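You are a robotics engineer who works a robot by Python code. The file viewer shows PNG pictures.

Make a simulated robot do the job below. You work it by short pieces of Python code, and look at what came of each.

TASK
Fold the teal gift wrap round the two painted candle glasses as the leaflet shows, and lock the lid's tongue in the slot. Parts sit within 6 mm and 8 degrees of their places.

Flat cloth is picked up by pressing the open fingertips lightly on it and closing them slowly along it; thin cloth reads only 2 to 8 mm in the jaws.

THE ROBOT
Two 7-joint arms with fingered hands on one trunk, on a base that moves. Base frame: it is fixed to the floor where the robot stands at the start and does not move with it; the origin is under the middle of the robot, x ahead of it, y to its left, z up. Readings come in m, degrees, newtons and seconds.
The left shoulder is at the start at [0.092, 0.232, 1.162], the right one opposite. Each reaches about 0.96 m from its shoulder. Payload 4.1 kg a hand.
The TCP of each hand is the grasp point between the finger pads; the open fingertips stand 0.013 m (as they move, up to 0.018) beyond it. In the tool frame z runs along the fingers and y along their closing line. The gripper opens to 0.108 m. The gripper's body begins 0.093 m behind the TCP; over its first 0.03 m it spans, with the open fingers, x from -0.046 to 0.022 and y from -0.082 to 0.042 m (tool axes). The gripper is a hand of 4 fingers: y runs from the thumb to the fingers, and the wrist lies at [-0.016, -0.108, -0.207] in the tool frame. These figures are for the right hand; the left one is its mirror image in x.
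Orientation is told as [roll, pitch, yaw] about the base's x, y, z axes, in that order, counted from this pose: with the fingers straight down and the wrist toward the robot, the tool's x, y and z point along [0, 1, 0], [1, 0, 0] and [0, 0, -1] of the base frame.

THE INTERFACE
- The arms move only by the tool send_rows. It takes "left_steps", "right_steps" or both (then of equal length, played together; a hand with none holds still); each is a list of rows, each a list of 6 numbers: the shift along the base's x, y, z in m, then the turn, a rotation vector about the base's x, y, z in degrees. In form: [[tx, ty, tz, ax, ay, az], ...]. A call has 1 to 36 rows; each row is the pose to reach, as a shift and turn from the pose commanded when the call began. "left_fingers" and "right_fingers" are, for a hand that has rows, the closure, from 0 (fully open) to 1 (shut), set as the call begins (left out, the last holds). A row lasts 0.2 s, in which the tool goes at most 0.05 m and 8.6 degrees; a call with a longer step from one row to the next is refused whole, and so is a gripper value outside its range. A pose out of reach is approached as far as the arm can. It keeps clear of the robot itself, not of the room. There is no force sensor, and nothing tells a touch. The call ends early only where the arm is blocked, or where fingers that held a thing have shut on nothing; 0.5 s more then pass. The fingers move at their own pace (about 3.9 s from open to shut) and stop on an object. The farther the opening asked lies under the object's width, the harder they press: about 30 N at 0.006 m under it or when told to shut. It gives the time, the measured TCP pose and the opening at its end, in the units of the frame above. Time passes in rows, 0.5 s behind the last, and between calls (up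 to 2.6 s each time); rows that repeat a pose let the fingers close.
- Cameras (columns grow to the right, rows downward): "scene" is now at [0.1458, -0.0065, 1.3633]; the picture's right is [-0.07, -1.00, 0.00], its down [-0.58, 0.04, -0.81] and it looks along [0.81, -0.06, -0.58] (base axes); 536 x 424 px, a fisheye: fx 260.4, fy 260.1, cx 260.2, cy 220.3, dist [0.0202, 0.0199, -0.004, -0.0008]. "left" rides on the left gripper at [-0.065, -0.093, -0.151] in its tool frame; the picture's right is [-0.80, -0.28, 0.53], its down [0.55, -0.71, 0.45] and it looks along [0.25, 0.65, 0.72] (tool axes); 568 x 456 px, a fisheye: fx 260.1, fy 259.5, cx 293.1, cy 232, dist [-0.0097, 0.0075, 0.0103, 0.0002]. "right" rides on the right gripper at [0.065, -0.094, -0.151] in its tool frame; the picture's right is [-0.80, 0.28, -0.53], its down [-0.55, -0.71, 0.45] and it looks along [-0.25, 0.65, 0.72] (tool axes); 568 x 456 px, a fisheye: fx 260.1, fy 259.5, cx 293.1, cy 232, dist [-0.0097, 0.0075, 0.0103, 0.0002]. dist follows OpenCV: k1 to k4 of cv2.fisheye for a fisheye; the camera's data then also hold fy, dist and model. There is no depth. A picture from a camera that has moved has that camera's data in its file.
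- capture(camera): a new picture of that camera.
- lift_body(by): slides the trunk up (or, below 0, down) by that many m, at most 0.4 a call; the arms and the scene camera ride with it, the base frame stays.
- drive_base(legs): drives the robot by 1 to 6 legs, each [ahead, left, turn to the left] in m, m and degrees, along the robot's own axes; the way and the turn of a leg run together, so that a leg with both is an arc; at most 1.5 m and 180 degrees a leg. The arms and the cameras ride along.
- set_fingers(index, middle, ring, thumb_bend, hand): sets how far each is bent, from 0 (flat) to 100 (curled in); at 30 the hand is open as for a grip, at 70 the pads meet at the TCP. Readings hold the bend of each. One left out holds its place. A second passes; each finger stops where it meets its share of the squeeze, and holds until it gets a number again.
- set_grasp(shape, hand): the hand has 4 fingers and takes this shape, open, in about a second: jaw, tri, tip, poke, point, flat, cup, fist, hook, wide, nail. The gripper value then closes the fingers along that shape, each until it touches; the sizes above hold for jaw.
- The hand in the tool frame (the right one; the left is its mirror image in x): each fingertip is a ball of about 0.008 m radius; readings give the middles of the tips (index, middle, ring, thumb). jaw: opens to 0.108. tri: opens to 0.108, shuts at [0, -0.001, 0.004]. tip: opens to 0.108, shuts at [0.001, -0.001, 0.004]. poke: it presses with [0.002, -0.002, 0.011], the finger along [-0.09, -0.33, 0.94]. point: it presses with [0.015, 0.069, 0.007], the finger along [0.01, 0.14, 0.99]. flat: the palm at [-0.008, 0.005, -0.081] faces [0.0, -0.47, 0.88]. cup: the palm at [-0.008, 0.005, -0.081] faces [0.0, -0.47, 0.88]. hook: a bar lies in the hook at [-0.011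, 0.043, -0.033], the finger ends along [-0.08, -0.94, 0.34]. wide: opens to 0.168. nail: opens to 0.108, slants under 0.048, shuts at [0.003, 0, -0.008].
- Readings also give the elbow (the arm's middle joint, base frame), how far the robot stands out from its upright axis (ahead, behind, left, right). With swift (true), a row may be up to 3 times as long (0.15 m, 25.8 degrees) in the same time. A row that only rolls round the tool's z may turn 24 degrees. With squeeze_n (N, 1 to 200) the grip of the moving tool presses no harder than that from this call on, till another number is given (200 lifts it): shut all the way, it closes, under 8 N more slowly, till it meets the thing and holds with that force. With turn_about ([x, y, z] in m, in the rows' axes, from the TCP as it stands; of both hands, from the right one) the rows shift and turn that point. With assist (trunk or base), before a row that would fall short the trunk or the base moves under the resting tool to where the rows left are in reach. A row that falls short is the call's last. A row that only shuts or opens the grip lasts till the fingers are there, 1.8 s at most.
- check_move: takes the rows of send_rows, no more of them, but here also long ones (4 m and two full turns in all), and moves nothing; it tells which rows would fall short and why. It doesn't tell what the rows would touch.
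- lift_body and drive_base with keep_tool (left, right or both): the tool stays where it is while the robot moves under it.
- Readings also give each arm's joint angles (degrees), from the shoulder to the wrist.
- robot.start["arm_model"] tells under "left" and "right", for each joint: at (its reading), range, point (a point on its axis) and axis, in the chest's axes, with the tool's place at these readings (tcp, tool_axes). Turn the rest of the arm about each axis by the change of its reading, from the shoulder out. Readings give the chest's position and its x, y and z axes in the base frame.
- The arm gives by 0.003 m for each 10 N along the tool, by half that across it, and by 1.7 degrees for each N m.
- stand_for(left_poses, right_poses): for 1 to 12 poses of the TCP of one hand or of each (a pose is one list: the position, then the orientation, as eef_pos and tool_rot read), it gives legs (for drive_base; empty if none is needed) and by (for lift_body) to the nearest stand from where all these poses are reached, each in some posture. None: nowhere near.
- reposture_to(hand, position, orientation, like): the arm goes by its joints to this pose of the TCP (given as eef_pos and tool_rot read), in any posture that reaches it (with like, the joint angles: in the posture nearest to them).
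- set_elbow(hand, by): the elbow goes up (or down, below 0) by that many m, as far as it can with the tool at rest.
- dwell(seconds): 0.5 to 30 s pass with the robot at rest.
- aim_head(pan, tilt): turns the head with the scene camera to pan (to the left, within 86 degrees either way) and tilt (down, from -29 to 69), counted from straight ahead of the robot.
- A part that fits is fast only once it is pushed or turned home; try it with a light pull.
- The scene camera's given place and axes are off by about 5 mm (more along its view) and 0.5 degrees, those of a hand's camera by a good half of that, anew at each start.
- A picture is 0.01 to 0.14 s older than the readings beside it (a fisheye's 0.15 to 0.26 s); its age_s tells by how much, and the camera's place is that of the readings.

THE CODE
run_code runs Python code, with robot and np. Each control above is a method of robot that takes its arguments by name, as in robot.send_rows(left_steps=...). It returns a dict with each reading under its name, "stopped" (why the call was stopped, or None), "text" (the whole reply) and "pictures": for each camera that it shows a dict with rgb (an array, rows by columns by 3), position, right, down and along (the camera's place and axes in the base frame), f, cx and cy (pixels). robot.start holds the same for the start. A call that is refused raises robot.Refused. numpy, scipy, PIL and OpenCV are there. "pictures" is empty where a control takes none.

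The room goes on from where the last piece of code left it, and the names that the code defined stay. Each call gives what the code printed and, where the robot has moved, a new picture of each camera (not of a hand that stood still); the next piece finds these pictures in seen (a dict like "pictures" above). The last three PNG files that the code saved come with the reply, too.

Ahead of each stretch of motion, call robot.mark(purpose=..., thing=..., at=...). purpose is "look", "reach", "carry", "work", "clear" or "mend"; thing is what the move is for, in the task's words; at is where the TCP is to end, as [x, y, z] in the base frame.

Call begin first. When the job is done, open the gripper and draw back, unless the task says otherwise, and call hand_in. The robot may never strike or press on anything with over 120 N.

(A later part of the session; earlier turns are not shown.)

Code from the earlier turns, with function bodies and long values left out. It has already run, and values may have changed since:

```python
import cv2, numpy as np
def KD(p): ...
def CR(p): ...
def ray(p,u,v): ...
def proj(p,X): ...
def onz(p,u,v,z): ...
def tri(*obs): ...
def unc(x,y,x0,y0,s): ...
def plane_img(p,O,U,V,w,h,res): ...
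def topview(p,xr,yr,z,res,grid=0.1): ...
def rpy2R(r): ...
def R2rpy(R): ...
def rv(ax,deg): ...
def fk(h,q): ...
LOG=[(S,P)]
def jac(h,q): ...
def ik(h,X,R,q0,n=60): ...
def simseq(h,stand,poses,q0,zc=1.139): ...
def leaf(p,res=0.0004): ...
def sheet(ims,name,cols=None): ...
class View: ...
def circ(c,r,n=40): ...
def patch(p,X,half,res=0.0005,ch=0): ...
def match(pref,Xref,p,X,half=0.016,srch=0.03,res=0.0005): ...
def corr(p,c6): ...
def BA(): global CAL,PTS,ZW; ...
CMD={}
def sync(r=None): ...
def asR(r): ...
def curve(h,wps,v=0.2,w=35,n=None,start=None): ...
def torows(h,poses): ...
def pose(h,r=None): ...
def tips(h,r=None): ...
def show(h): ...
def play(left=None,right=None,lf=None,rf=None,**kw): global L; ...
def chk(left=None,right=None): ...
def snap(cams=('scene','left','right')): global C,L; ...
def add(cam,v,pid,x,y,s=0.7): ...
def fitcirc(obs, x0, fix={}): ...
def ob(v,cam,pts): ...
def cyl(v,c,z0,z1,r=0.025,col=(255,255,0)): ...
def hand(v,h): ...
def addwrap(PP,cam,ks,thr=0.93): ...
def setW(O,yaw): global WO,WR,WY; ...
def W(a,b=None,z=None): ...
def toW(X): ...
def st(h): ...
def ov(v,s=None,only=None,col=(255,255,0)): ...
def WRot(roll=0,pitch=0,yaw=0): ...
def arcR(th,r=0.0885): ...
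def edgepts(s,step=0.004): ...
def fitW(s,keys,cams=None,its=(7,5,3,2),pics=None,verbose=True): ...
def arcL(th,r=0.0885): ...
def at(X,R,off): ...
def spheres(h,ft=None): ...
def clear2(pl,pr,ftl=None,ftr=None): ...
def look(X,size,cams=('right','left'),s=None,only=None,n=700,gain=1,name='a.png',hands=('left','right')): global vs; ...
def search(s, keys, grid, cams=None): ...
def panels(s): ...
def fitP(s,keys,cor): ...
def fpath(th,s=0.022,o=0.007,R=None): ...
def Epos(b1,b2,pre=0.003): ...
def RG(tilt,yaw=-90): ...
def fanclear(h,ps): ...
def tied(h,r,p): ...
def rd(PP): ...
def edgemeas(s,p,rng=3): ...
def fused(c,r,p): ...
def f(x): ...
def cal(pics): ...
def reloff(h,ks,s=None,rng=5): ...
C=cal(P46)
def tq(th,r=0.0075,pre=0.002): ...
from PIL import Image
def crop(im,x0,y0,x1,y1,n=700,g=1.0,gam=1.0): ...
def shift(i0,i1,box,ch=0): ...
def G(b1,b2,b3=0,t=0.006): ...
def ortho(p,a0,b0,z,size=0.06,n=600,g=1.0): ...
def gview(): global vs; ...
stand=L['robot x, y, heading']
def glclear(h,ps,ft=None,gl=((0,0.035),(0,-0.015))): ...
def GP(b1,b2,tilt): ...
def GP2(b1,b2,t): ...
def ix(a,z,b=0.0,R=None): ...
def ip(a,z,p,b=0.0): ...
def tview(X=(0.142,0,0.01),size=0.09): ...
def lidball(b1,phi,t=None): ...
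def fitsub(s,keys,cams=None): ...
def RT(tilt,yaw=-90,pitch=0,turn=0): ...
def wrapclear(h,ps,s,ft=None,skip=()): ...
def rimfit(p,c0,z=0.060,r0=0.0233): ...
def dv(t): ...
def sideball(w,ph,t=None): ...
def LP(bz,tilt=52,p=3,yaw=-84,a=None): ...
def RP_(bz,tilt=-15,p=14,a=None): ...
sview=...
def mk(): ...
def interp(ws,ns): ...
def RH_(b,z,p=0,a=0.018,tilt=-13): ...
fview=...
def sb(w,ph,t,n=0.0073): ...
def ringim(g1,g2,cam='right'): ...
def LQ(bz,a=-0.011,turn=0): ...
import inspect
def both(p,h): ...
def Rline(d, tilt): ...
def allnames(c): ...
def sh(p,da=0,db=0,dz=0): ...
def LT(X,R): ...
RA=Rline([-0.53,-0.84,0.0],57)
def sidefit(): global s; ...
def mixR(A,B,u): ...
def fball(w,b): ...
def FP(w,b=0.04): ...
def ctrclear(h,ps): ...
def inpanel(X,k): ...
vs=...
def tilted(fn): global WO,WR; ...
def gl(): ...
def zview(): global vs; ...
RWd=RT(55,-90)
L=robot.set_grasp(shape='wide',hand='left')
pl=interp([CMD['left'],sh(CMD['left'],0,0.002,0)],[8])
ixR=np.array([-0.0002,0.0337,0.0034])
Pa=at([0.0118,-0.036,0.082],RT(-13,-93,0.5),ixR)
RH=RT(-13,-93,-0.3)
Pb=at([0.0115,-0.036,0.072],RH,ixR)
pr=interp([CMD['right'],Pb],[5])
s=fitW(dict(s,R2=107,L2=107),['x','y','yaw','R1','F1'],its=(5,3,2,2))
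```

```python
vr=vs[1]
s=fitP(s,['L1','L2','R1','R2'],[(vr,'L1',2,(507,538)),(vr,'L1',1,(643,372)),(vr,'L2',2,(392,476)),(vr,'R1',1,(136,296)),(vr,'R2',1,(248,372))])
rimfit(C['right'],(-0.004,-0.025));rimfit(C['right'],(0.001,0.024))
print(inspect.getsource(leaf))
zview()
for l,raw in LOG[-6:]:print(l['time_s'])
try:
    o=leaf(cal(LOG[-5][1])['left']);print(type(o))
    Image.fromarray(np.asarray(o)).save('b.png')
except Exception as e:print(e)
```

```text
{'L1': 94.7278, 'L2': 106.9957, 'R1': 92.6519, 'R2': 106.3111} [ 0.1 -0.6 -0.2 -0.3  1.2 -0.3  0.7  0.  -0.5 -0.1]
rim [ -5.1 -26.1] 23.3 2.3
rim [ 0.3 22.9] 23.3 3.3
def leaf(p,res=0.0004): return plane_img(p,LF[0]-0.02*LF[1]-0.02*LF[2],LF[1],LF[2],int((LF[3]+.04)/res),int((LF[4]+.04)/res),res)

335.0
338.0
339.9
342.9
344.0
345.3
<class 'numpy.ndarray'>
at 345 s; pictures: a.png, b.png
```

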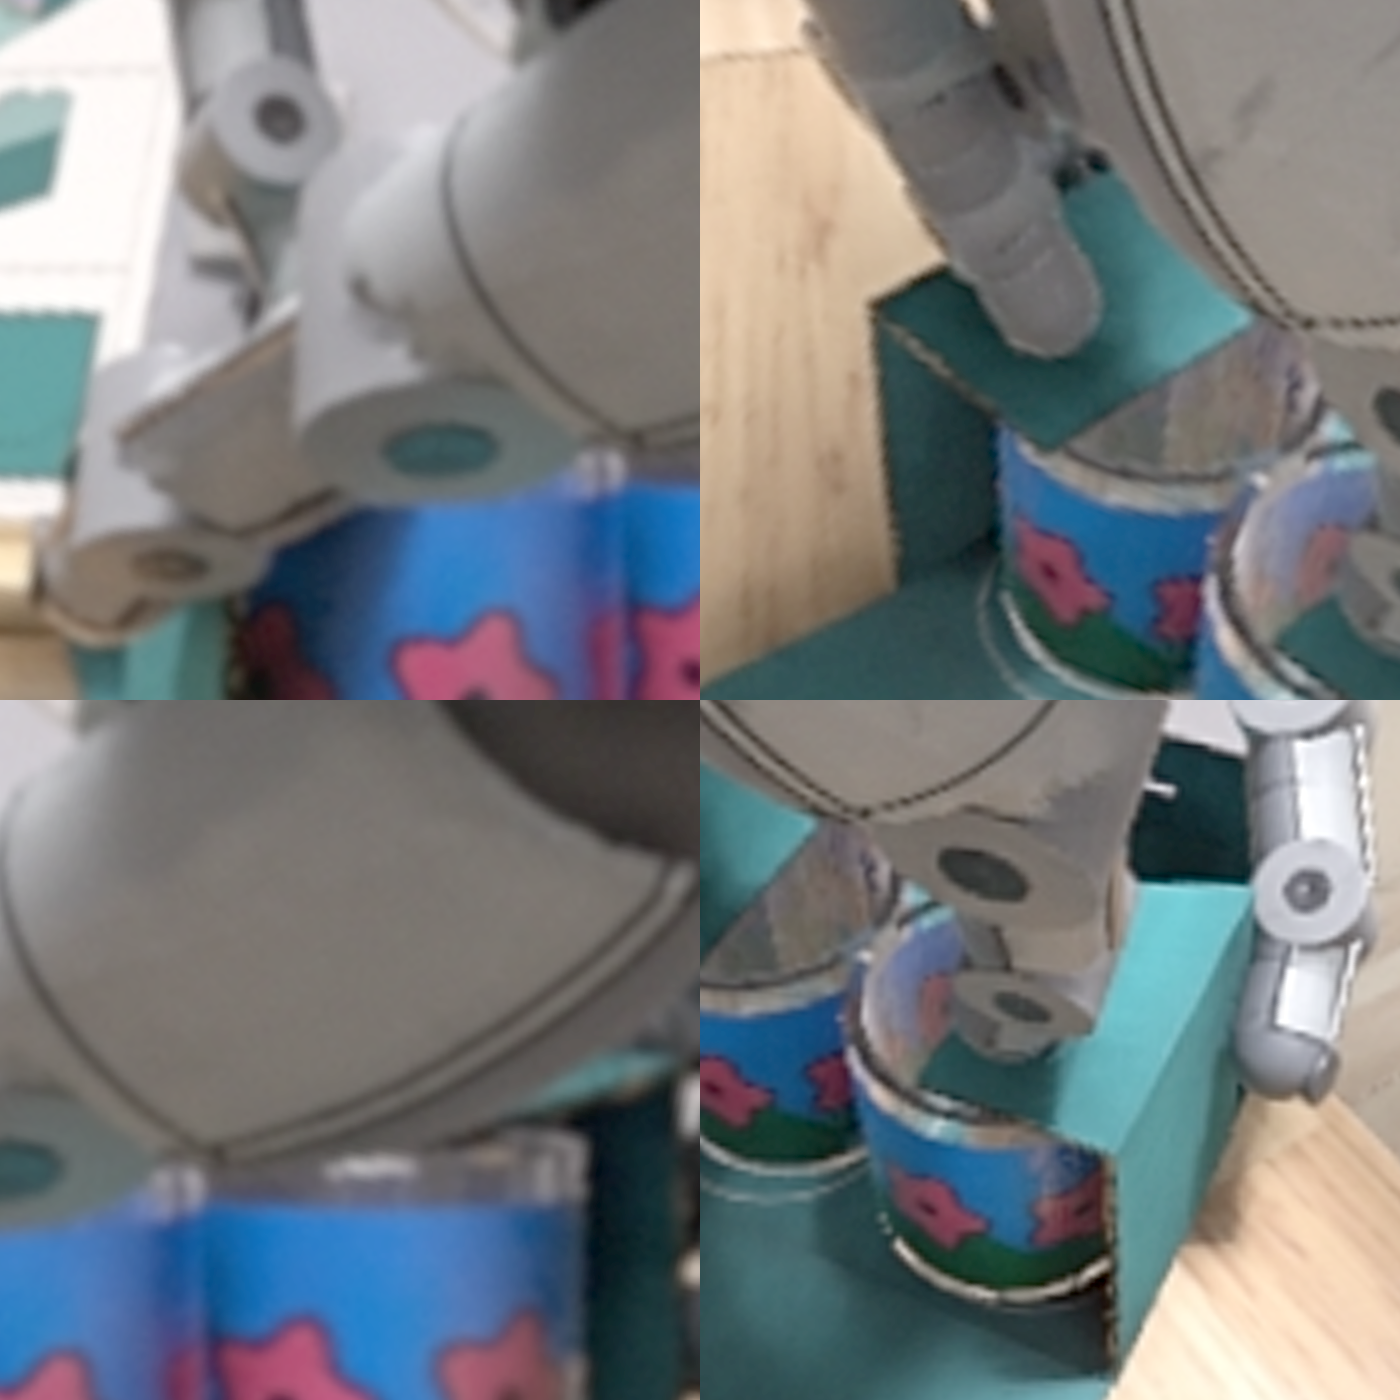

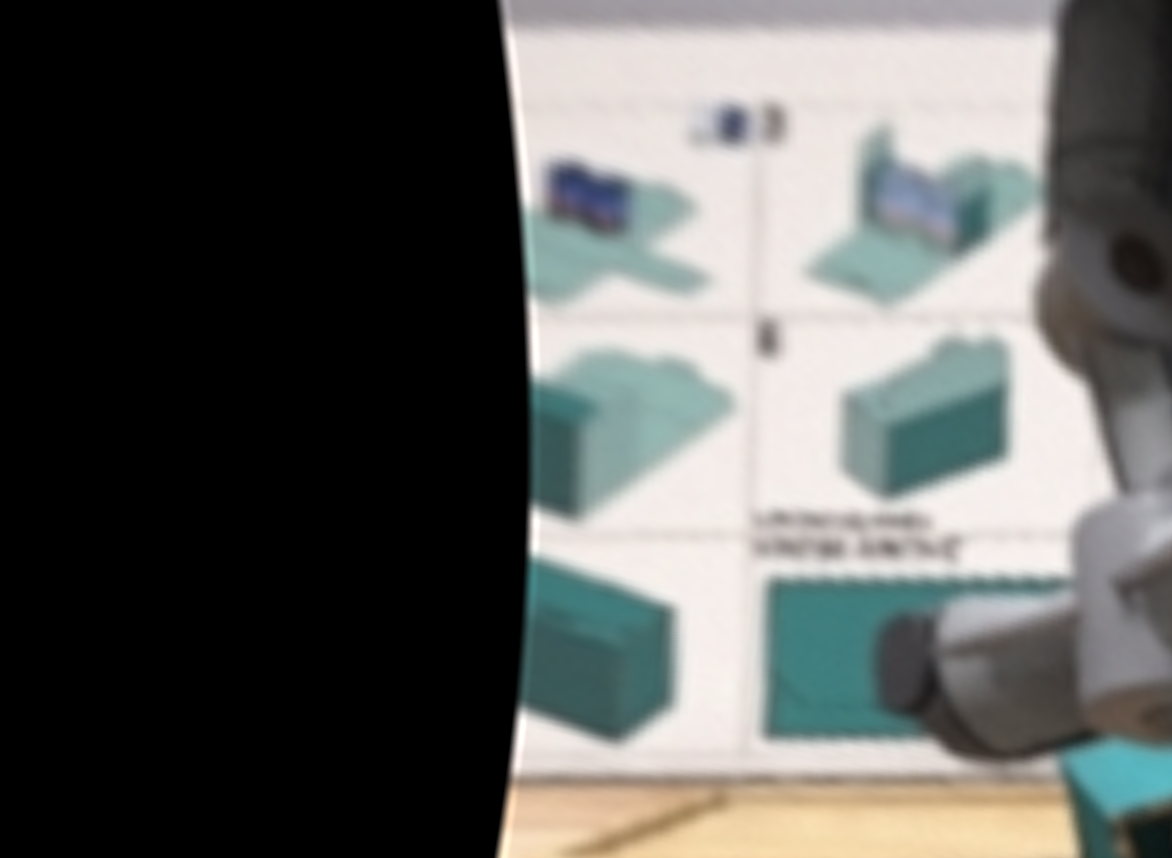

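```python
setW([s['x'],s['y'],0.908],s['yaw'])
pl=curve('left',[(W(-0.080,0.0,0.075),RWd),(W(-0.135,0.01,0.055),mixR(RA,RWd,0.55))],v=0.10,w=30)
pl=[CMD['left']]*2+pl;n=len(pl)
pr=interp([CMD['right'],sh(CMD['right'],0.0008,0,-0.0018)],[2]);pr+=[pr[-1]]*(n-2)
ft2=[[-0.009,0.08,-0.009],[0.01,0.08,-0.009],[0.028,0.08,-0.012],[0.009,-0.08,-0.009]]
wrapclear('left',pl[4:],s,ft2);clear2(pl,pr,ft2)
robot.mark(purpose='reach',thing="gift wrap's slotted front wall",at=pl[-1][0].tolist())
play(pl,pr,lf=0.14);snap();st('left');st('right');print(L['left_width'],L['right_width'])
s=fitW(s,['x','y','yaw','R1','F1'],its=(5,3,2,2))
fview(0.17)
```

```text
left wrap clearance (0.033, 0, 'f1', 'R1')
hand-hand clearance (0.032, 0, 'f2', 'f0')
left t 348.3 [0.5999 0.0054 0.9645] [55.5, -0.3, -51.3] err mm [-1.6 -0.2  1.5] w 0.1434 bend [20.0, 21.0, 19.0, 0.0] q [103.2, 18.0, -85.0, 116.8, -146.1, 90.3, -138.5] elbow v,z 0.10 1.24 stopped None
right t 348.3 [0.703  0.1165 0.9855] [-13.1, -0.7, -41.4] err mm [-1.4 -0.3  4.6] w 0.051 bend [51.0, 94.0, 96.0, 51.0] q [116.0, 22.0, -114.0, 65.4, -78.7, 93.4, -72.2] elbow v,z -0.27 1.32 stopped None
left TCP w [-136.1   11.1   56.5] tips w [[-165.1, -64.2, 53.4], [-155.1, -67.3, 69.3], [-147.9, -69.1, 86.2], [-118.8, 85.7, 66.8]] tool [[-0.0093, 0.0799, -0.0073], [0.0097, 0.0808, -0.0078], [0.0278, 0.081, -0.0112], [0.0089, -0.0765, -0.0059]]
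right TCP w [15.  -0.8 77.5] tips w [[12.2, -34.4, 74.6], [18.0, 4.5, 130.2], [3.0, 7.5, 142.3], [12.5, 32.7, 74.2]] tool [[-0.0002, 0.0337, 0.0034], [-0.0093, -0.0048, -0.052], [-0.0268, -0.0068, -0.0604], [-0.0035, -0.0333, 0.0038]]
0.1434 0.051
{'x': 0.6929, 'y': 0.1066, 'yaw': 51.7, 'R1': 91.3, 'F1': 4.2} med res 0.44 {'base': 40, 'L1': 44, 'F1': 70, 'F2': 52, 'slot': 4, 'B1': 78, 'B2': 50, 'R1': 20, 'R2': 8, 'L2': 2}
at 348 s; pictures: scene, left, a.png
```

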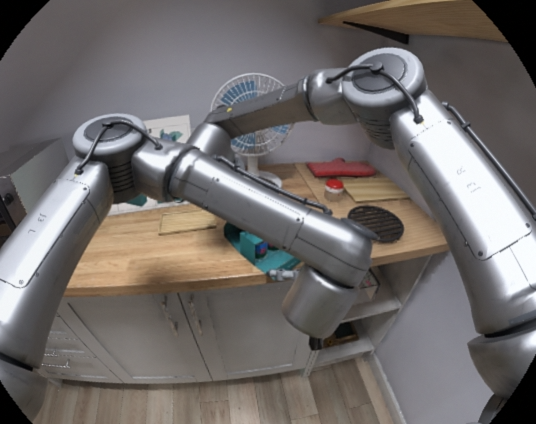

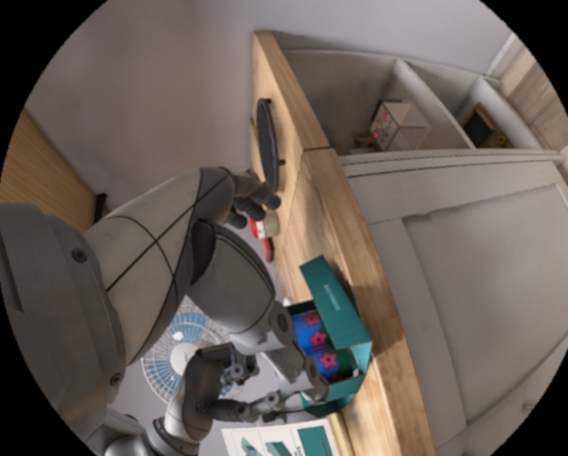

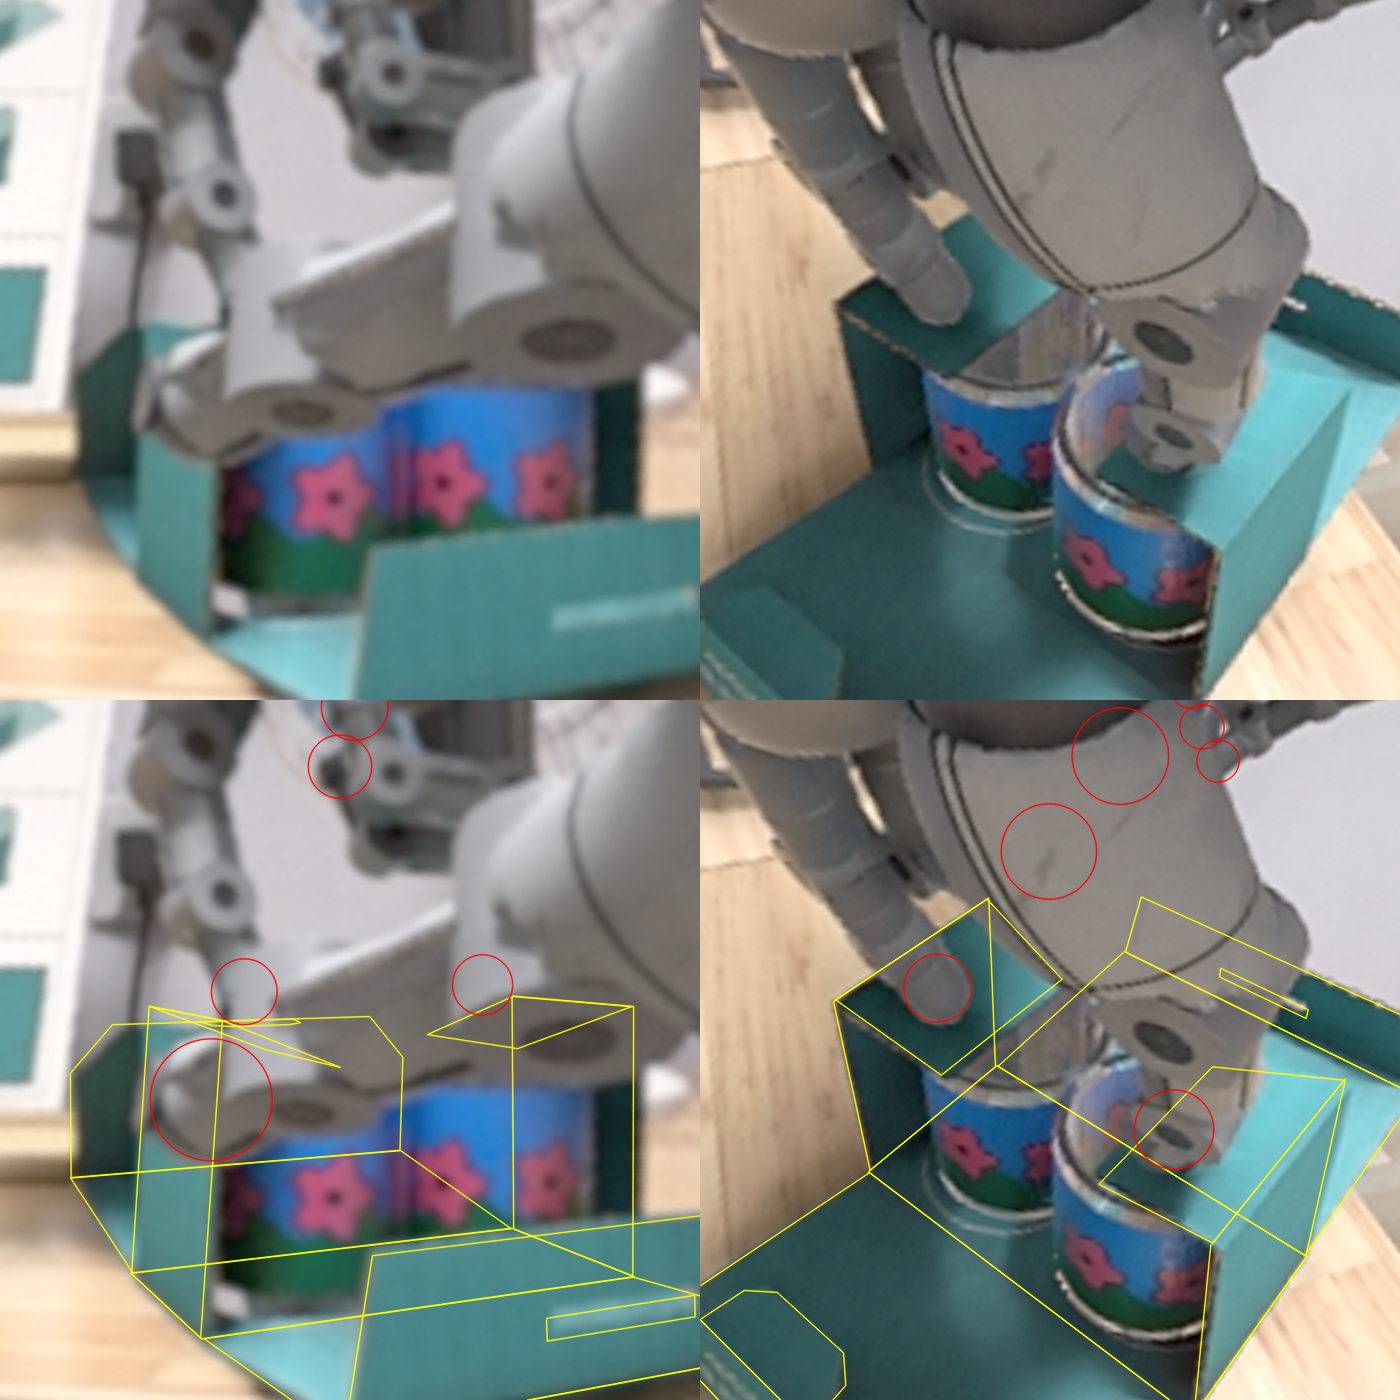

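```python
setW([s['x'],s['y'],0.908],s['yaw'])
_R=rv([0,0,1],54.6);EO=np.array([0.6923,0.1019,0])+_R@[-0.101,0,0];EN=_R@np.array([-0.828,0.56,0])
def ctrclear(h,ps,ft=None):
    c,r_,n_=spheres(h,ft);best=(9,)
    for i,(p,R) in enumerate(ps):
        X=p+c@R.T;de=(X-EO)@EN;dz=X[:,2]-0.9095
        D=np.where((de<0)&(dz<0),np.maximum(de,dz),np.hypot(np.maximum(de,0),np.maximum(dz,0)))-r_;best=min(best,(round(float(D.min()),4),i,n_[D.argmin()]))
    print(h,'counter clearance',best);return best[0]
ftT=[[-0.0003,0.0256,0.0032],[0.01,-0.0036,-0.051],[0.0274,-0.0063,-0.0604],[0.0018,-0.0253,0.003]]
biasL=np.array([0.0025,-0.0005,0.002]);RA=Rline([-0.50,-0.86,0.0],57);RB=Rline([-0.25,-0.9,-0.35],52)
def FP(w,b=0.04): return LT(fball(w,b),mixR(RA,RB,(w-15)/62))
ws=[CMD['left'],LT([-0.124,0.043,0.012],RA),LT([-0.116,0.042,-0.009],RA),FP(-1)]+[FP(w) for w in(6,15,26,36,45)]
pl=interp(ws,[8,4,2,2,2,3,3,3])
if ctrclear('left',pl,ftT)>0.003 and chk(left=pl):
    L=robot.set_grasp(shape='tip',hand='left')
    robot.mark(purpose='work',thing="gift wrap's slotted front wall",at=pl[-1][0].tolist())
    play(pl,None,lf=0.68,squeeze_n=8);snap();st('left');st('right');print(L['right_width'])
    s=fitW(dict(s,F1=47,F2=90),['x','y','yaw','R1','F1'])
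    sview(0.26)
```

```text
left counter clearance (0.0094, 16, 'f0')
left t 355.1 [0.6199 0.046  0.9493] [53.7, 9.9, -61.1] err mm [-2.3 -0.1  1.8] w 0.037 bend [57.0, 93.0, 95.0, 55.0] q [106.8, 26.2, -92.0, 115.8, -139.5, 71.1, -149.6] elbow v,z 0.15 1.27 stopped None
left TCP w [-92.8  19.6  41.3] tips w [[-98.8, -4.8, 35.1], [-126.8, 31.0, 79.4], [-123.2, 30.0, 99.2], [-80.2, 41.1, 45.5]] tool [[0.0008, 0.0256, 0.0042], [0.0095, -0.0039, -0.0513], [0.0273, -0.0078, -0.0598], [0.0019, -0.025, 0.0027]]
right TCP w [14.7 -1.7 77.5] tips w [[11.8, -35.3, 74.6], [17.7, 3.6, 130.2], [2.7, 6.6, 142.3], [12.3, 31.7, 74.2]] tool [[-0.0002, 0.0337, 0.0034], [-0.0093, -0.0048, -0.052], [-0.0268, -0.0068, -0.0604], [-0.0035, -0.0333, 0.0038]]
0.0515
{'x': 0.6931, 'y': 0.1071, 'yaw': 51.6, 'R1': 91.0, 'F1': 45.3} med res 0.38 {'base': 36, 'L1': 44, 'B1': 79, 'B2': 53, 'F1': 39, 'R1': 15, 'R2': 5, 'L2': 2, 'F2': 3}
at 355 s; pictures: scene, left, a.png
```

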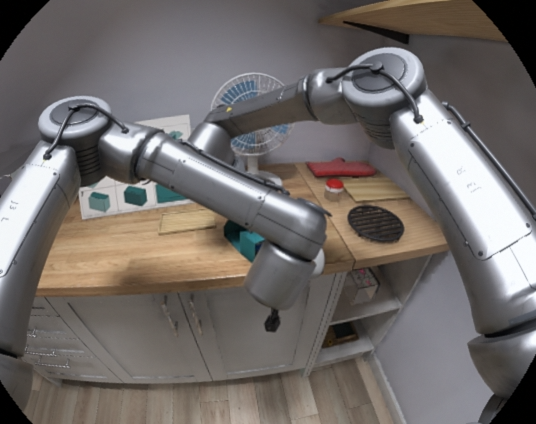

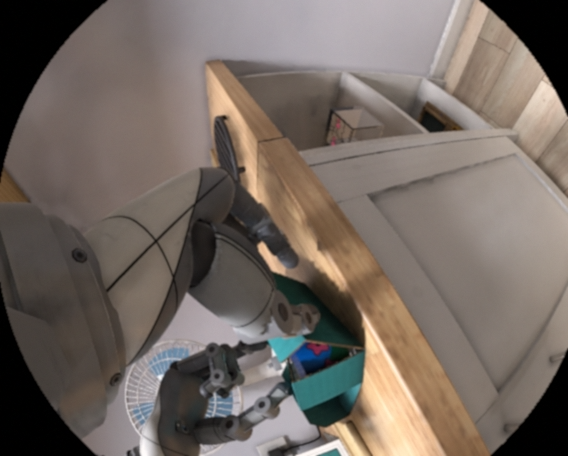

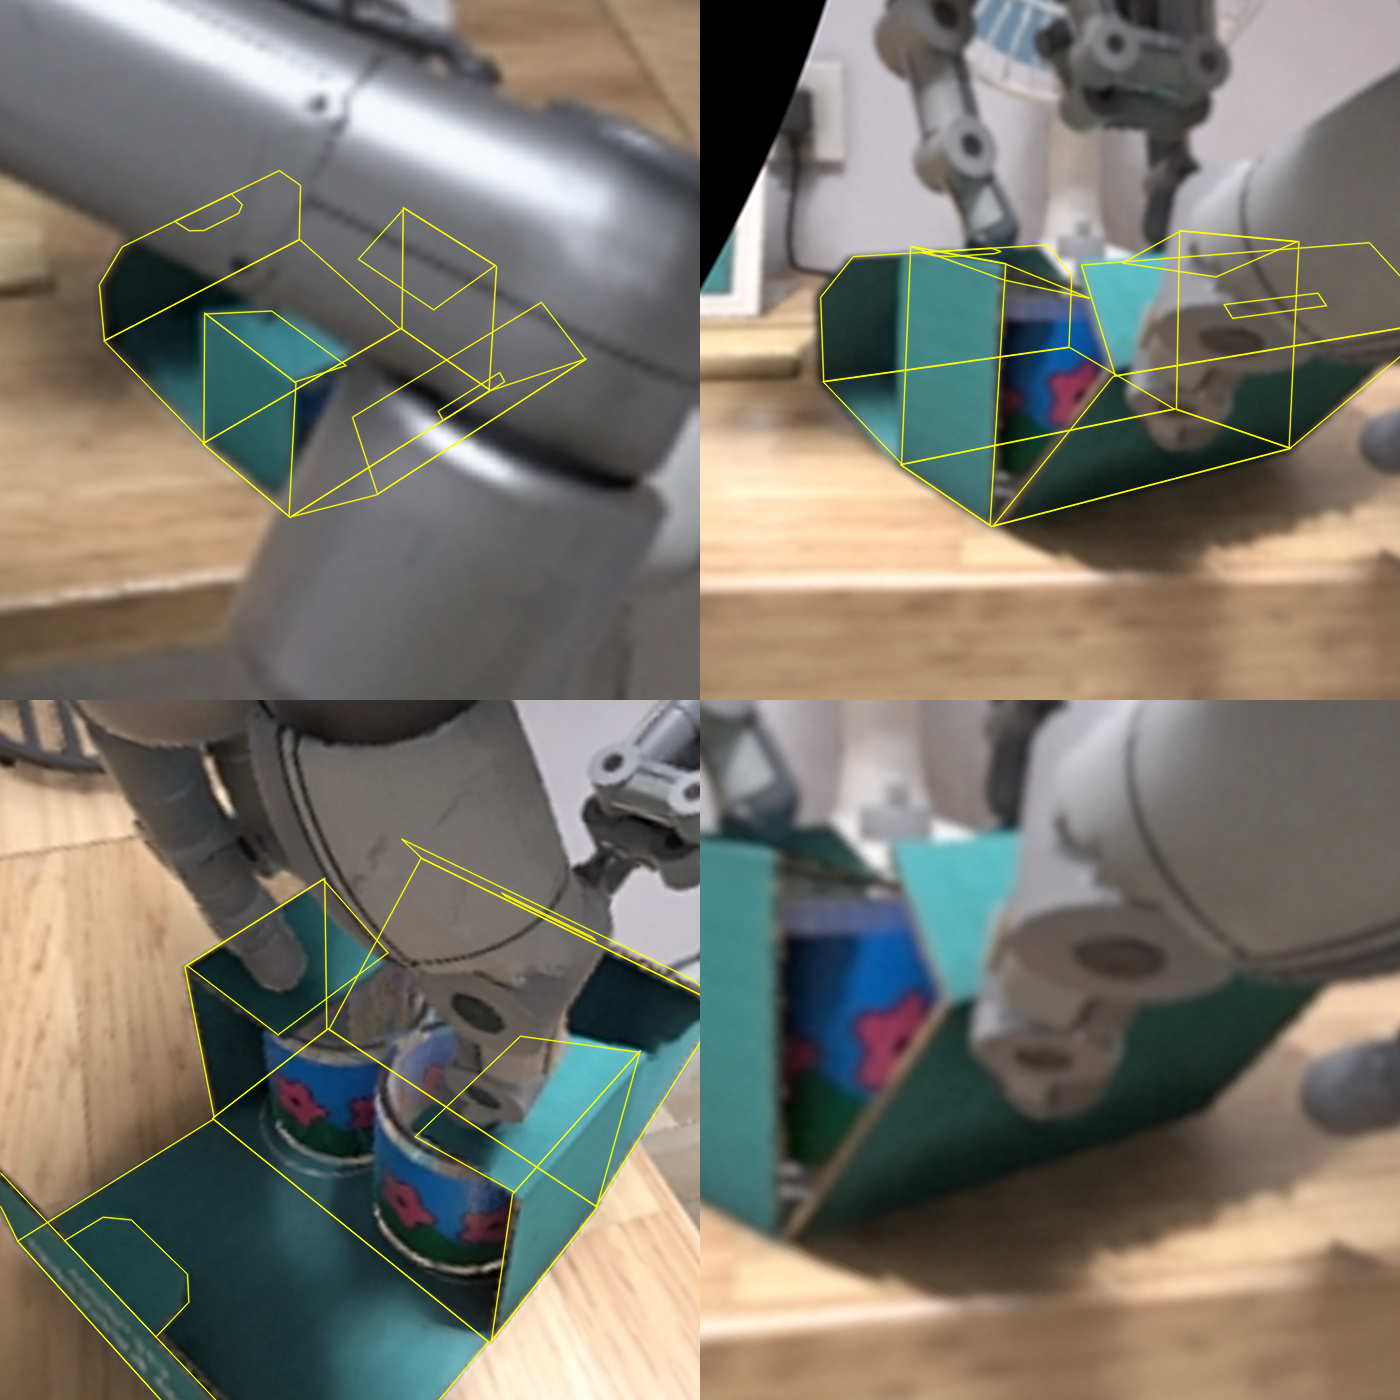

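```python
setW([s['x'],s['y'],0.908],s['yaw']);biasL=np.array([0.0015,-0.0015,-0.0005]);RB=Rline([-0.25,-0.9,-0.35],52)
pl=interp([CMD['left']]+[FP(w) for w in(56,67,77,84)],[3,3,3,3])
if chk(left=pl):
    robot.mark(purpose='work',thing="gift wrap's slotted front wall",at=pl[-1][0].tolist())
    play(pl,None);snap();st('left');st('right');print(L['right_width'])
    s=fitW(dict(s,F1=84,F2=90),['x','y','yaw','R1','F1'])
    sview(0.22)
```

```text
left t 357.9 [0.6479 0.0765 0.9649] [52.0, 20.1, -54.0] err mm [-0.4 -0.7  1.4] w 0.0346 bend [57.0, 93.0, 95.0, 57.0] q [110.1, 25.8, -93.5, 104.1, -123.8, 70.4, -161.9] elbow v,z 0.14 1.30 stopped None
left TCP w [-52.1  16.3  56.9] tips w [[-54.7, -7.2, 46.3], [-88.0, 16.2, 94.9], [-84.7, 12.2, 114.4], [-42.0, 39.5, 65.3]] tool [[0.0008, 0.0256, 0.0042], [0.0095, -0.0039, -0.0513], [0.0273, -0.0078, -0.0598], [0.0016, -0.0264, 0.0032]]
right TCP w [14.  -1.9 77.4] tips w [[11.2, -35.6, 74.5], [16.9, 3.3, 130.1], [1.9, 6.2, 142.2], [11.6, 31.5, 74.1]] tool [[-0.0002, 0.0337, 0.0034], [-0.0093, -0.0048, -0.052], [-0.0268, -0.0068, -0.0604], [-0.0035, -0.0333, 0.0038]]
0.0516
{'x': 0.6926, 'y': 0.1066, 'yaw': 51.4, 'R1': 90.9, 'F1': 91.6} med res 0.38 {'base': 82, 'L1': 57, 'F1': 58, 'F2': 9, 'B1': 86, 'B2': 74, 'R1': 18, 'B3': 1, 'R2': 6, 'L2': 2, 'slot': 1}
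at 358 s; pictures: scene, left, a.png
```

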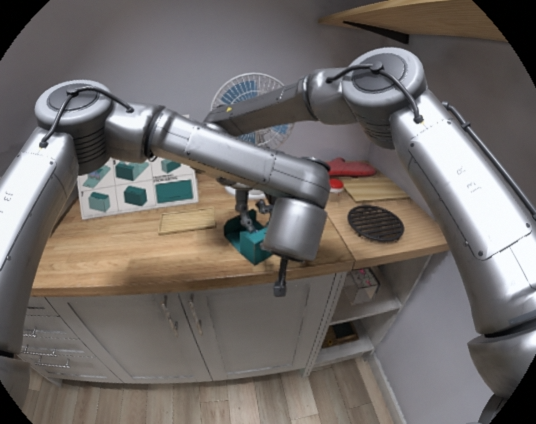

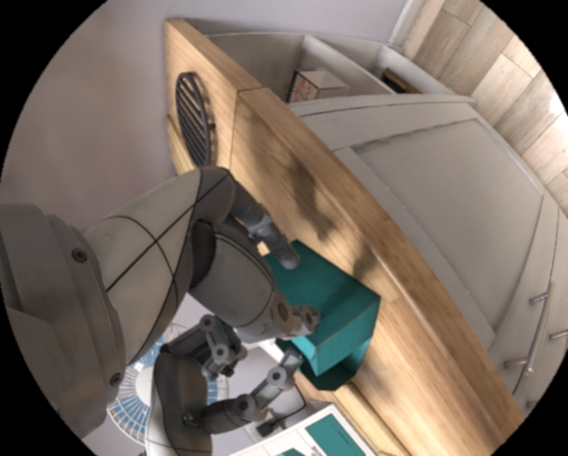

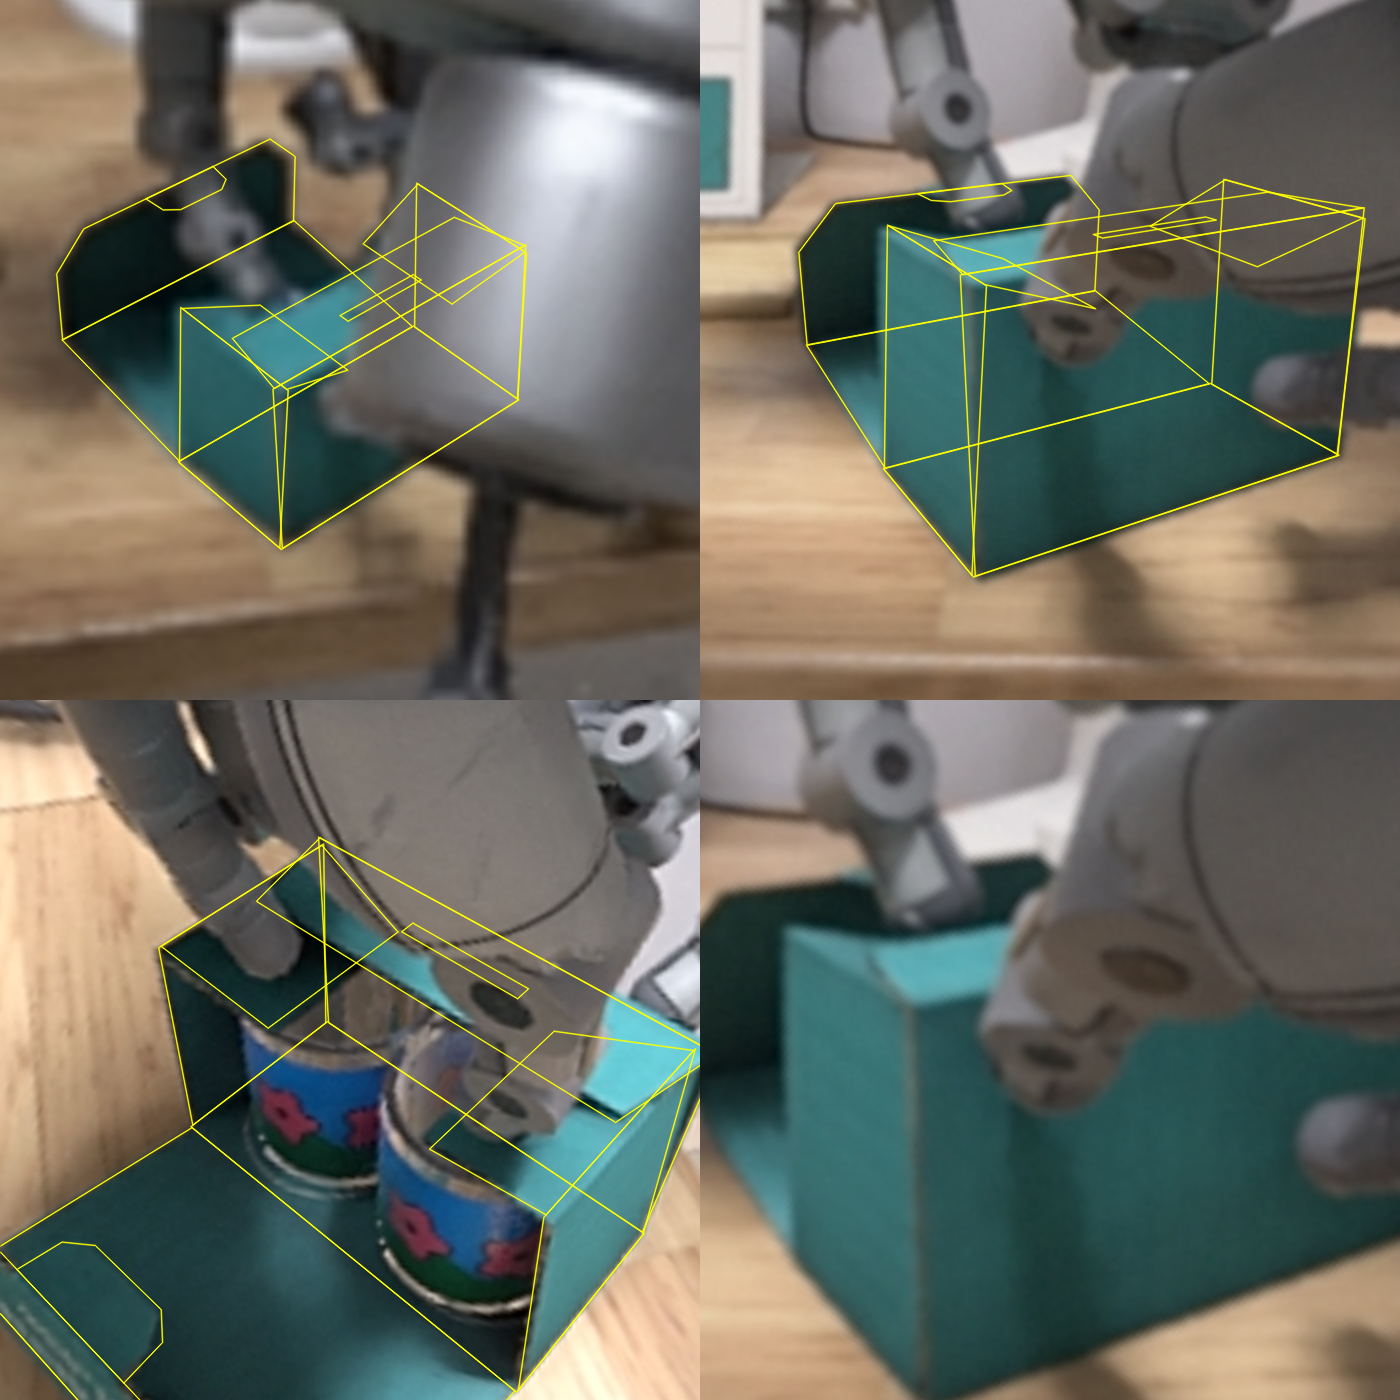

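```python
v0,v1,v2,v3=vs
s=fitP(s,['F1','F2','L1'],[(v3,'F1',2,(217,305)),(v3,'F2',2,(168,254)),(v3,'L1',2,(87,226)),(v2,'F2',2,(622,412)),(v2,'L1',2,(549,520))])
s=fitW(s,['x','y','yaw','B1','B2'],its=(3,2,2));setW([s['x'],s['y'],0.908],s['yaw']);st('left')
import io,contextlib
def quiet(f,*a,**k):
    with contextlib.redirect_stdout(io.StringIO()):return f(*a,**k)
def ikq(h,sd,p,q):
    Rb=rv([0,0,1],sd[2]);o=np.array([sd[0],sd[1],1.139])+Rb@[0.005,0,0];q,e,pts=ik(h,Rb.T@(p[0]-o),Rb.T@p[1],q,120);return q,e
ftR=[[0,0.028,0.0036],[-0.009,-0.0047,-0.051],[-0.027,-0.007,-0.060],[-0.003,-0.028,0.0035]]
c_,rr_,nn_=spheres('right',ftR)
for yaw in(-85,-65,-45,-20,0):
  for pit in(25,35,45,55):
    for tl in(0,-15,-30):
        d=[np.cos(np.radians(yaw))*np.cos(np.radians(pit)),np.sin(np.radians(yaw))*np.cos(np.radians(pit)),-np.sin(np.radians(pit))]
        pp=at([0.112,-0.01,0.0115],Rline(d,tl),ftR[0]);cl=quiet(wrapclear,'right',[pp],s,ftR);th=toW(pp[0]+pp[1]@ftR[3])
        if cl>0.002 and(th[0]>0.103 or th[2]>0.07):
            q,e=ikq('right',stand,pp,L['right_joint angles']);print(yaw,pit,tl,cl,quiet(ctrclear,'right',[pp],ftR),round(e,3),np.round(q),np.round(th,3))
for yaw in(-90,-100):
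  for pit in(15,25,35,45):
    for tl in(0,-10,-20,-30):
        d=[np.cos(np.radians(yaw))*np.cos(np.radians(pit)),np.sin(np.radians(yaw))*np.cos(np.radians(pit)),-np.sin(np.radians(pit))]
        for bb in(-0.01,-0.04):
            pp=at([0.112,bb,0.0115],Rline(d,tl),ftR[0]);cl=quiet(wrapclear,'right',[pp],s,ftR)
            if cl>0.002:q,e=ikq('right',stand,pp,L['right_joint angles']);print(yaw,pit,tl,bb,cl,quiet(ctrclear,'right',[pp],ftR),round(e,3),np.round(q))
```

```text
{'F1': 88.1845, 'F2': 95.207, 'L1': 93.6611} [-1.2 -1.1  0.3  0.1  0.3 -0.4  0.9  0.1  0.1  0.2]
{'x': 0.6924, 'y': 0.1063, 'yaw': 51.5, 'B1': 9.6, 'B2': 82.5} med res 0.40 {'base': 82, 'L1': 57, 'F1': 59, 'F2': 9, 'B1': 88, 'B2': 74, 'R1': 19, 'B3': 1, 'R2': 6, 'L2': 3}
left TCP w [-51.   16.3  56.9] tips w [[-53.6, -7.2, 46.3], [-86.9, 16.2, 94.9], [-83.6, 12.2, 114.4], [-40.9, 39.5, 65.3]] tool [[0.0008, 0.0256, 0.0042], [0.0095, -0.0039, -0.0513], [0.0273, -0.0078, -0.0598], [0.0016, -0.0264, 0.0032]]
-90 15 -10 -0.04 0.0027 0.001 0.0 [ 102.   12. -110.   31.  -74.   88.  -96.]
-90 15 -20 -0.04 0.0028 0.001 0.008 [ 101.    1. -139.   10.  -47.   96. -113.]
-90 15 -30 -0.01 0.003 0.001 0.043 [ 108.    2. -141.   27.  -44.   93. -110.]
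-90 15 -30 -0.04 0.003 0.001 0.046 [ 107.    4. -140.   26.  -47.   93. -112.]
-90 25 0 -0.04 0.0021 0.001 0.0 [ 101.   22. -104.   44.  -71.   79.  -89.]
-90 25 -10 -0.04 0.0032 0.001 0.0 [  99.   13. -106.   25.  -69.   90. -104.]
-90 25 -20 -0.04 0.0033 0.001 0.022 [ 103.    9. -129.   21.  -48.   92. -113.]
-90 25 -30 -0.01 0.0034 0.001 0.04 [  99.    4. -104.   14.  -76.  103. -117.]
-90 25 -30 -0.04 0.0034 0.001 0.044 [  98.    5. -101.   12.  -80.  103. -120.]
-90 35 0 -0.04 0.0032 0.001 0.0 [  97.   24. -101.   38.  -65.   81.  -96.]
-90 35 -10 -0.04 0.0033 0.001 0.0 [  96.   11. -104.   13.  -63.   94. -114.]
-90 35 -20 -0.04 0.0035 0.001 0.024 [  99.    8. -135.   11.  -35.   97. -121.]
-90 35 -30 -0.01 0.0037 0.001 0.052 [ 104.    9. -137.   25.  -34.   94. -120.]
-90 35 -30 -0.04 0.0038 0.001 0.056 [ 103.   10. -136.   23.  -36.   94. -123.]
-90 45 0 -0.04 0.0034 0.001 0.0 [  94.   23.  -98.   30.  -58.   85. -104.]
-90 45 -10 -0.04 0.0034 0.001 0.015 [  98.   17. -123.   22.  -36.   89. -116.]
-90 45 -20 -0.04 0.0036 0.001 0.041 [ 100.   15. -132.   23.  -29.   91. -122.]
-90 45 -30 -0.01 0.0039 0.001 0.056 [  97.   10. -115.   16.  -50.  103. -125.]
-90 45 -30 -0.04 0.0039 0.001 0.061 [  98.   10. -129.   13.  -38.  103. -129.]
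-100 15 -10 -0.04 0.0037 0.001 0.0 [ 101.    8. -111.   21.  -72.   93.  -92.]
-100 15 -20 -0.04 0.0055 0.001 0.03 [ 107.    6. -142.   26.  -41.   90.  -99.]
-100 15 -30 -0.01 0.0055 0.001 0.054 [ 101.    5. -108.   22.  -75.  104. -100.]
-100 15 -30 -0.04 0.0055 0.001 0.055 [ 104.    4. -138.   21.  -47.   99. -105.]
-100 25 -10 -0.04 0.0055 0.001 0.0 [  99.   11. -107.   19.  -67.   93.  -97.]
-100 25 -20 -0.04 0.0055 0.001 0.025 [ 101.    8. -130.   17.  -46.   96. -105.]
-100 25 -30 -0.01 0.0029 0.001 0.045 [  99.    2. -115.    8.  -64.  107. -111.]
-100 25 -30 -0.04 0.0055 0.001 0.061 [ 107.    9. -144.   29.  -32.   92. -109.]
-100 35 0 -0.04 0.0033 0.001 0.0 [  98.   24. -102.   39.  -64.   81.  -86.]
-100 35 -10 -0.04 0.0055 0.001 0.0 [  96.   12. -104.   14.  -61.   95. -104.]
-100 35 -20 -0.04 0.0055 0.001 0.026 [  95.    9.  -97.    9.  -71.  101. -111.]
-100 35 -30 -0.04 0.0055 0.001 0.057 [ 101.   10. -136.   20.  -34.   97. -115.]
-100 45 0 -0.04 0.0041 0.001 0.0 [ 94.  25. -98.  36. -58.  82. -92.]
-100 45 -10 -0.04 0.0055 0.001 0.001 [  95.   11. -143.    7.  -14.   96. -112.]
-100 45 -20 -0.04 0.0055 0.001 0.037 [  99.   16. -131.   23.  -28.   91. -113.]
-100 45 -30 -0.04 0.0055 0.001 0.058 [  96.   11. -123.   11.  -40.  104. -121.]
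at 358 s; pictures: none, as the robot has not moved
```

```python
t0=toW(tips('left')[3])
ws=[CMD['left']]+[sh(CMD['left'],*(np.array(X)-t0)) for X in([-0.041,0.042,0.075],[-0.0385,0.044,0.0795],[-0.034,0.046,0.083],[-0.0265,0.048,0.085])]
pl=interp(ws,[3,2,2,3]);clear2(pl,[CMD['right']])
if chk(left=pl):
    robot.mark(purpose='work',thing="gift wrap's slotted flap",at=pl[-1][0].tolist())
    play(pl,None);snap();st('left');st('right');print(L['right_width'])
    s=fitW(s,['x','y','yaw'],its=(3,2,2))
    sview(0.22)
```

```text
hand-hand clearance (0.026, 9, 'thumb', 'thumb')
left t 360.1 [0.6512 0.0926 0.9853] [52.0, 20.2, -54.2] err mm [ 0.6 -1.2  2.1] w 0.0348 bend [56.0, 93.0, 95.0, 57.0] q [111.2, 29.6, -93.1, 105.3, -121.8, 69.1, -164.5] elbow v,z 0.16 1.31 stopped None
left TCP w [-36.4  23.7  77.3] tips w [[-39.0, 0.2, 66.6], [-72.3, 23.6, 115.3], [-69.0, 19.6, 134.7], [-26.5, 46.2, 86.7]] tool [[0.0008, 0.0256, 0.0042], [0.0095, -0.0039, -0.0513], [0.0273, -0.0078, -0.0598], [0.0024, -0.026, 0.0024]]
right TCP w [15.2 -2.  77.4] tips w [[12.4, -35.6, 74.5], [18.1, 3.2, 130.1], [3.1, 6.2, 142.2], [12.8, 31.5, 74.1]] tool [[-0.0002, 0.0337, 0.0034], [-0.0093, -0.0048, -0.052], [-0.0268, -0.0068, -0.0604], [-0.0035, -0.0333, 0.0038]]
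0.0516
{'x': 0.6929, 'y': 0.1067, 'yaw': 51.5} med res 0.34 {'base': 74, 'L1': 56, 'F1': 59, 'B1': 83, 'B2': 69, 'R1': 23, 'R2': 10, 'L2': 4, 'F2': 19, 'B3': 1}
at 360 s; pictures: scene, left, a.png
```

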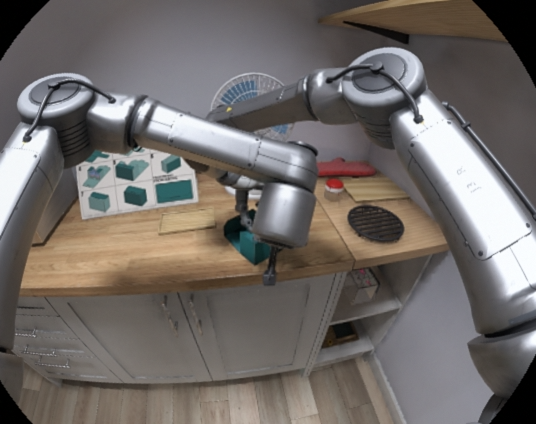

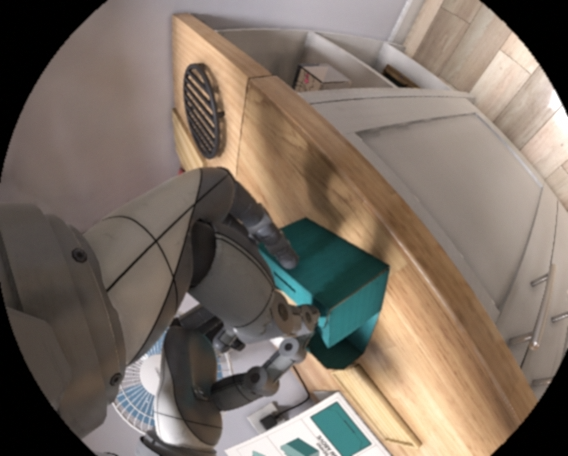

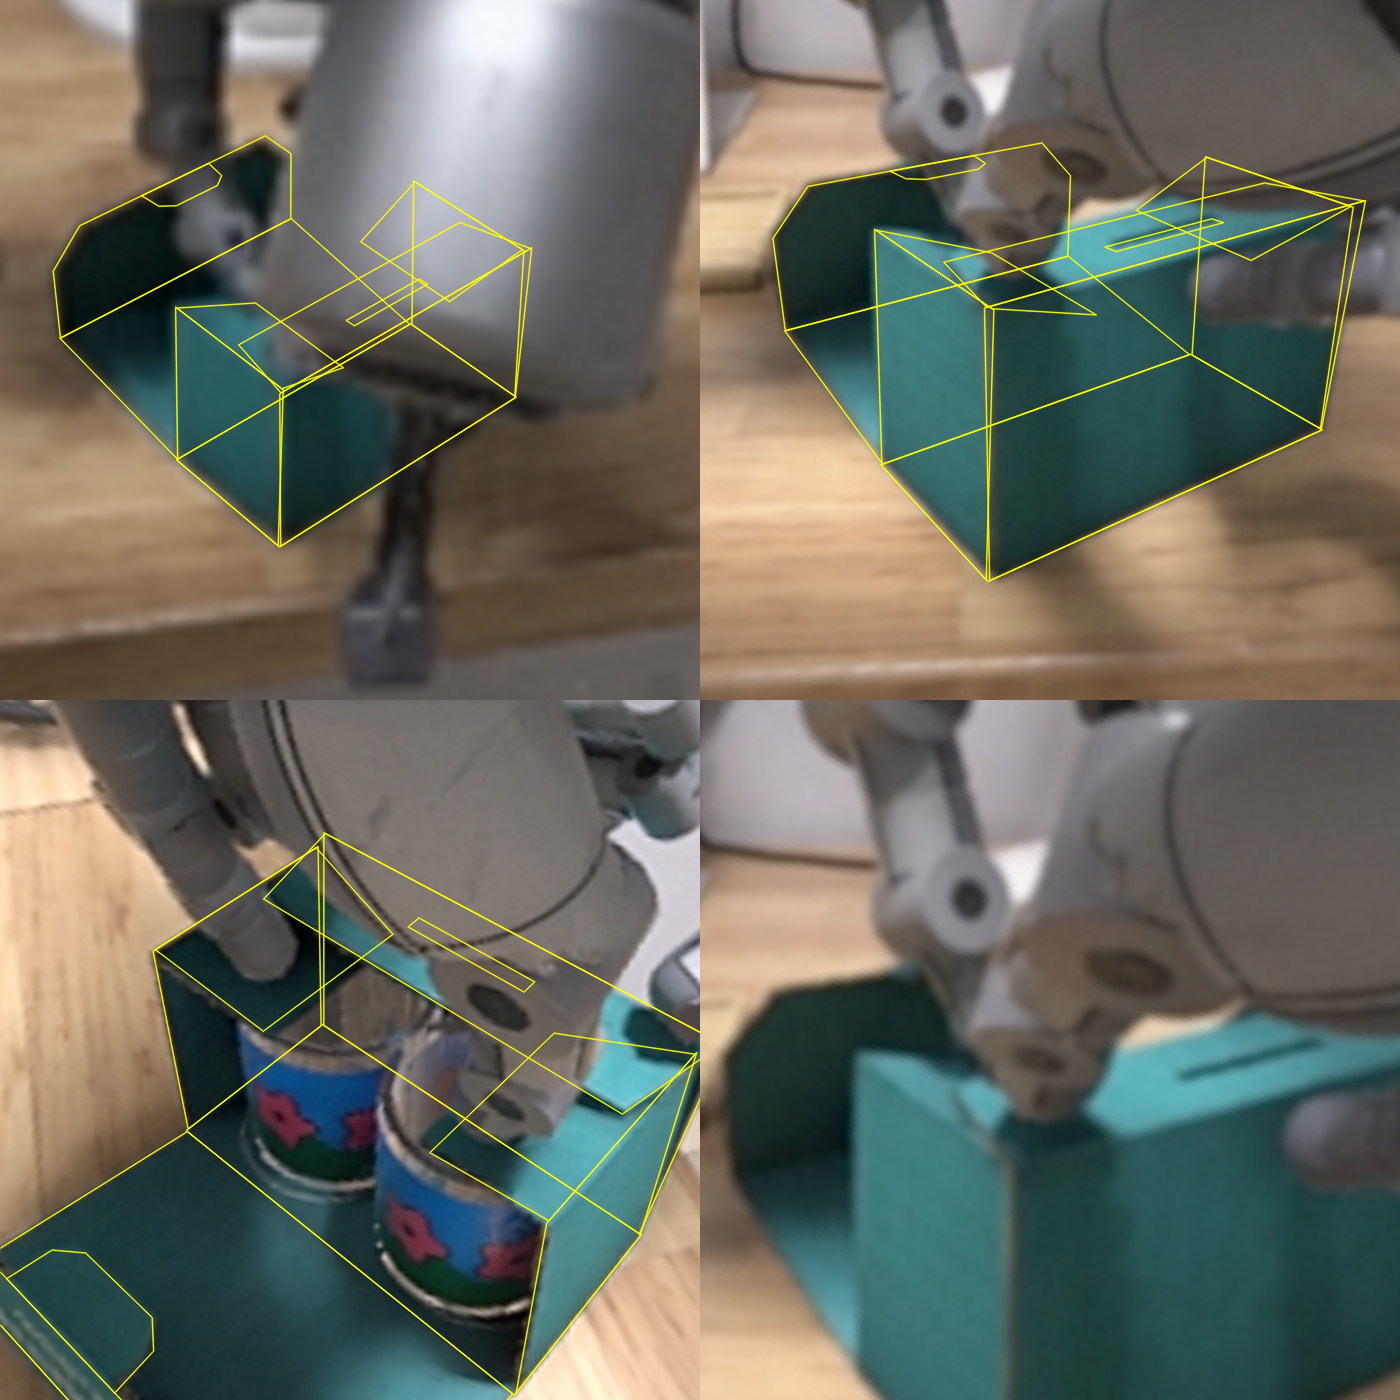

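```python
setW([s['x'],s['y'],0.908],s['yaw'])
pl=interp([CMD['left'],sh(CMD['left'],0.0005,0.002,-0.002),sh(CMD['left'],0.0005,0.002,-0.007)],[2,3])
robot.mark(purpose='work',thing="gift wrap's slotted flap",at=pl[-1][0].tolist())
play(pl,None,squeeze_n=3);snap();st('left');st('right');print(L['right_width'])
s=fitW(s,['x','y','yaw'],its=(3,2,2))
sview(0.22)
```

```text
left t 361.4 [0.6497 0.0948 0.9787] [52.0, 20.2, -54.1] err mm [ 0.4 -0.6  2.5] w 0.0335 bend [57.0, 93.0, 95.0, 57.0] q [110.8, 29.3, -93.4, 105.6, -122.6, 69.3, -163.7] elbow v,z 0.16 1.31 stopped None
left TCP w [-36.3  26.4  70.7] tips w [[-39.2, 5.2, 60.4], [-72.2, 26.2, 108.7], [-68.9, 22.2, 128.1], [-25.8, 48.6, 78.6]] tool [[-0.0001, 0.0235, 0.0037], [0.0095, -0.0039, -0.0513], [0.0273, -0.0078, -0.0598], [0.0018, -0.0255, 0.0039]]
right TCP w [14.5 -1.7 77.4] tips w [[11.7, -35.3, 74.5], [17.4, 3.5, 130.1], [2.4, 6.4, 142.2], [12.0, 31.7, 74.1]] tool [[-0.0002, 0.0337, 0.0034], [-0.0093, -0.0048, -0.052], [-0.0268, -0.0068, -0.0604], [-0.0035, -0.0333, 0.0038]]
0.0516
{'x': 0.6922, 'y': 0.1064, 'yaw': 51.3} med res 0.61 {'base': 75, 'L1': 58, 'F1': 63, 'B1': 80, 'B2': 69, 'R1': 17, 'L2': 4, 'F2': 12, 'slot': 3, 'B3': 2, 'R2': 5}
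at 361 s; pictures: scene, left, a.png
```

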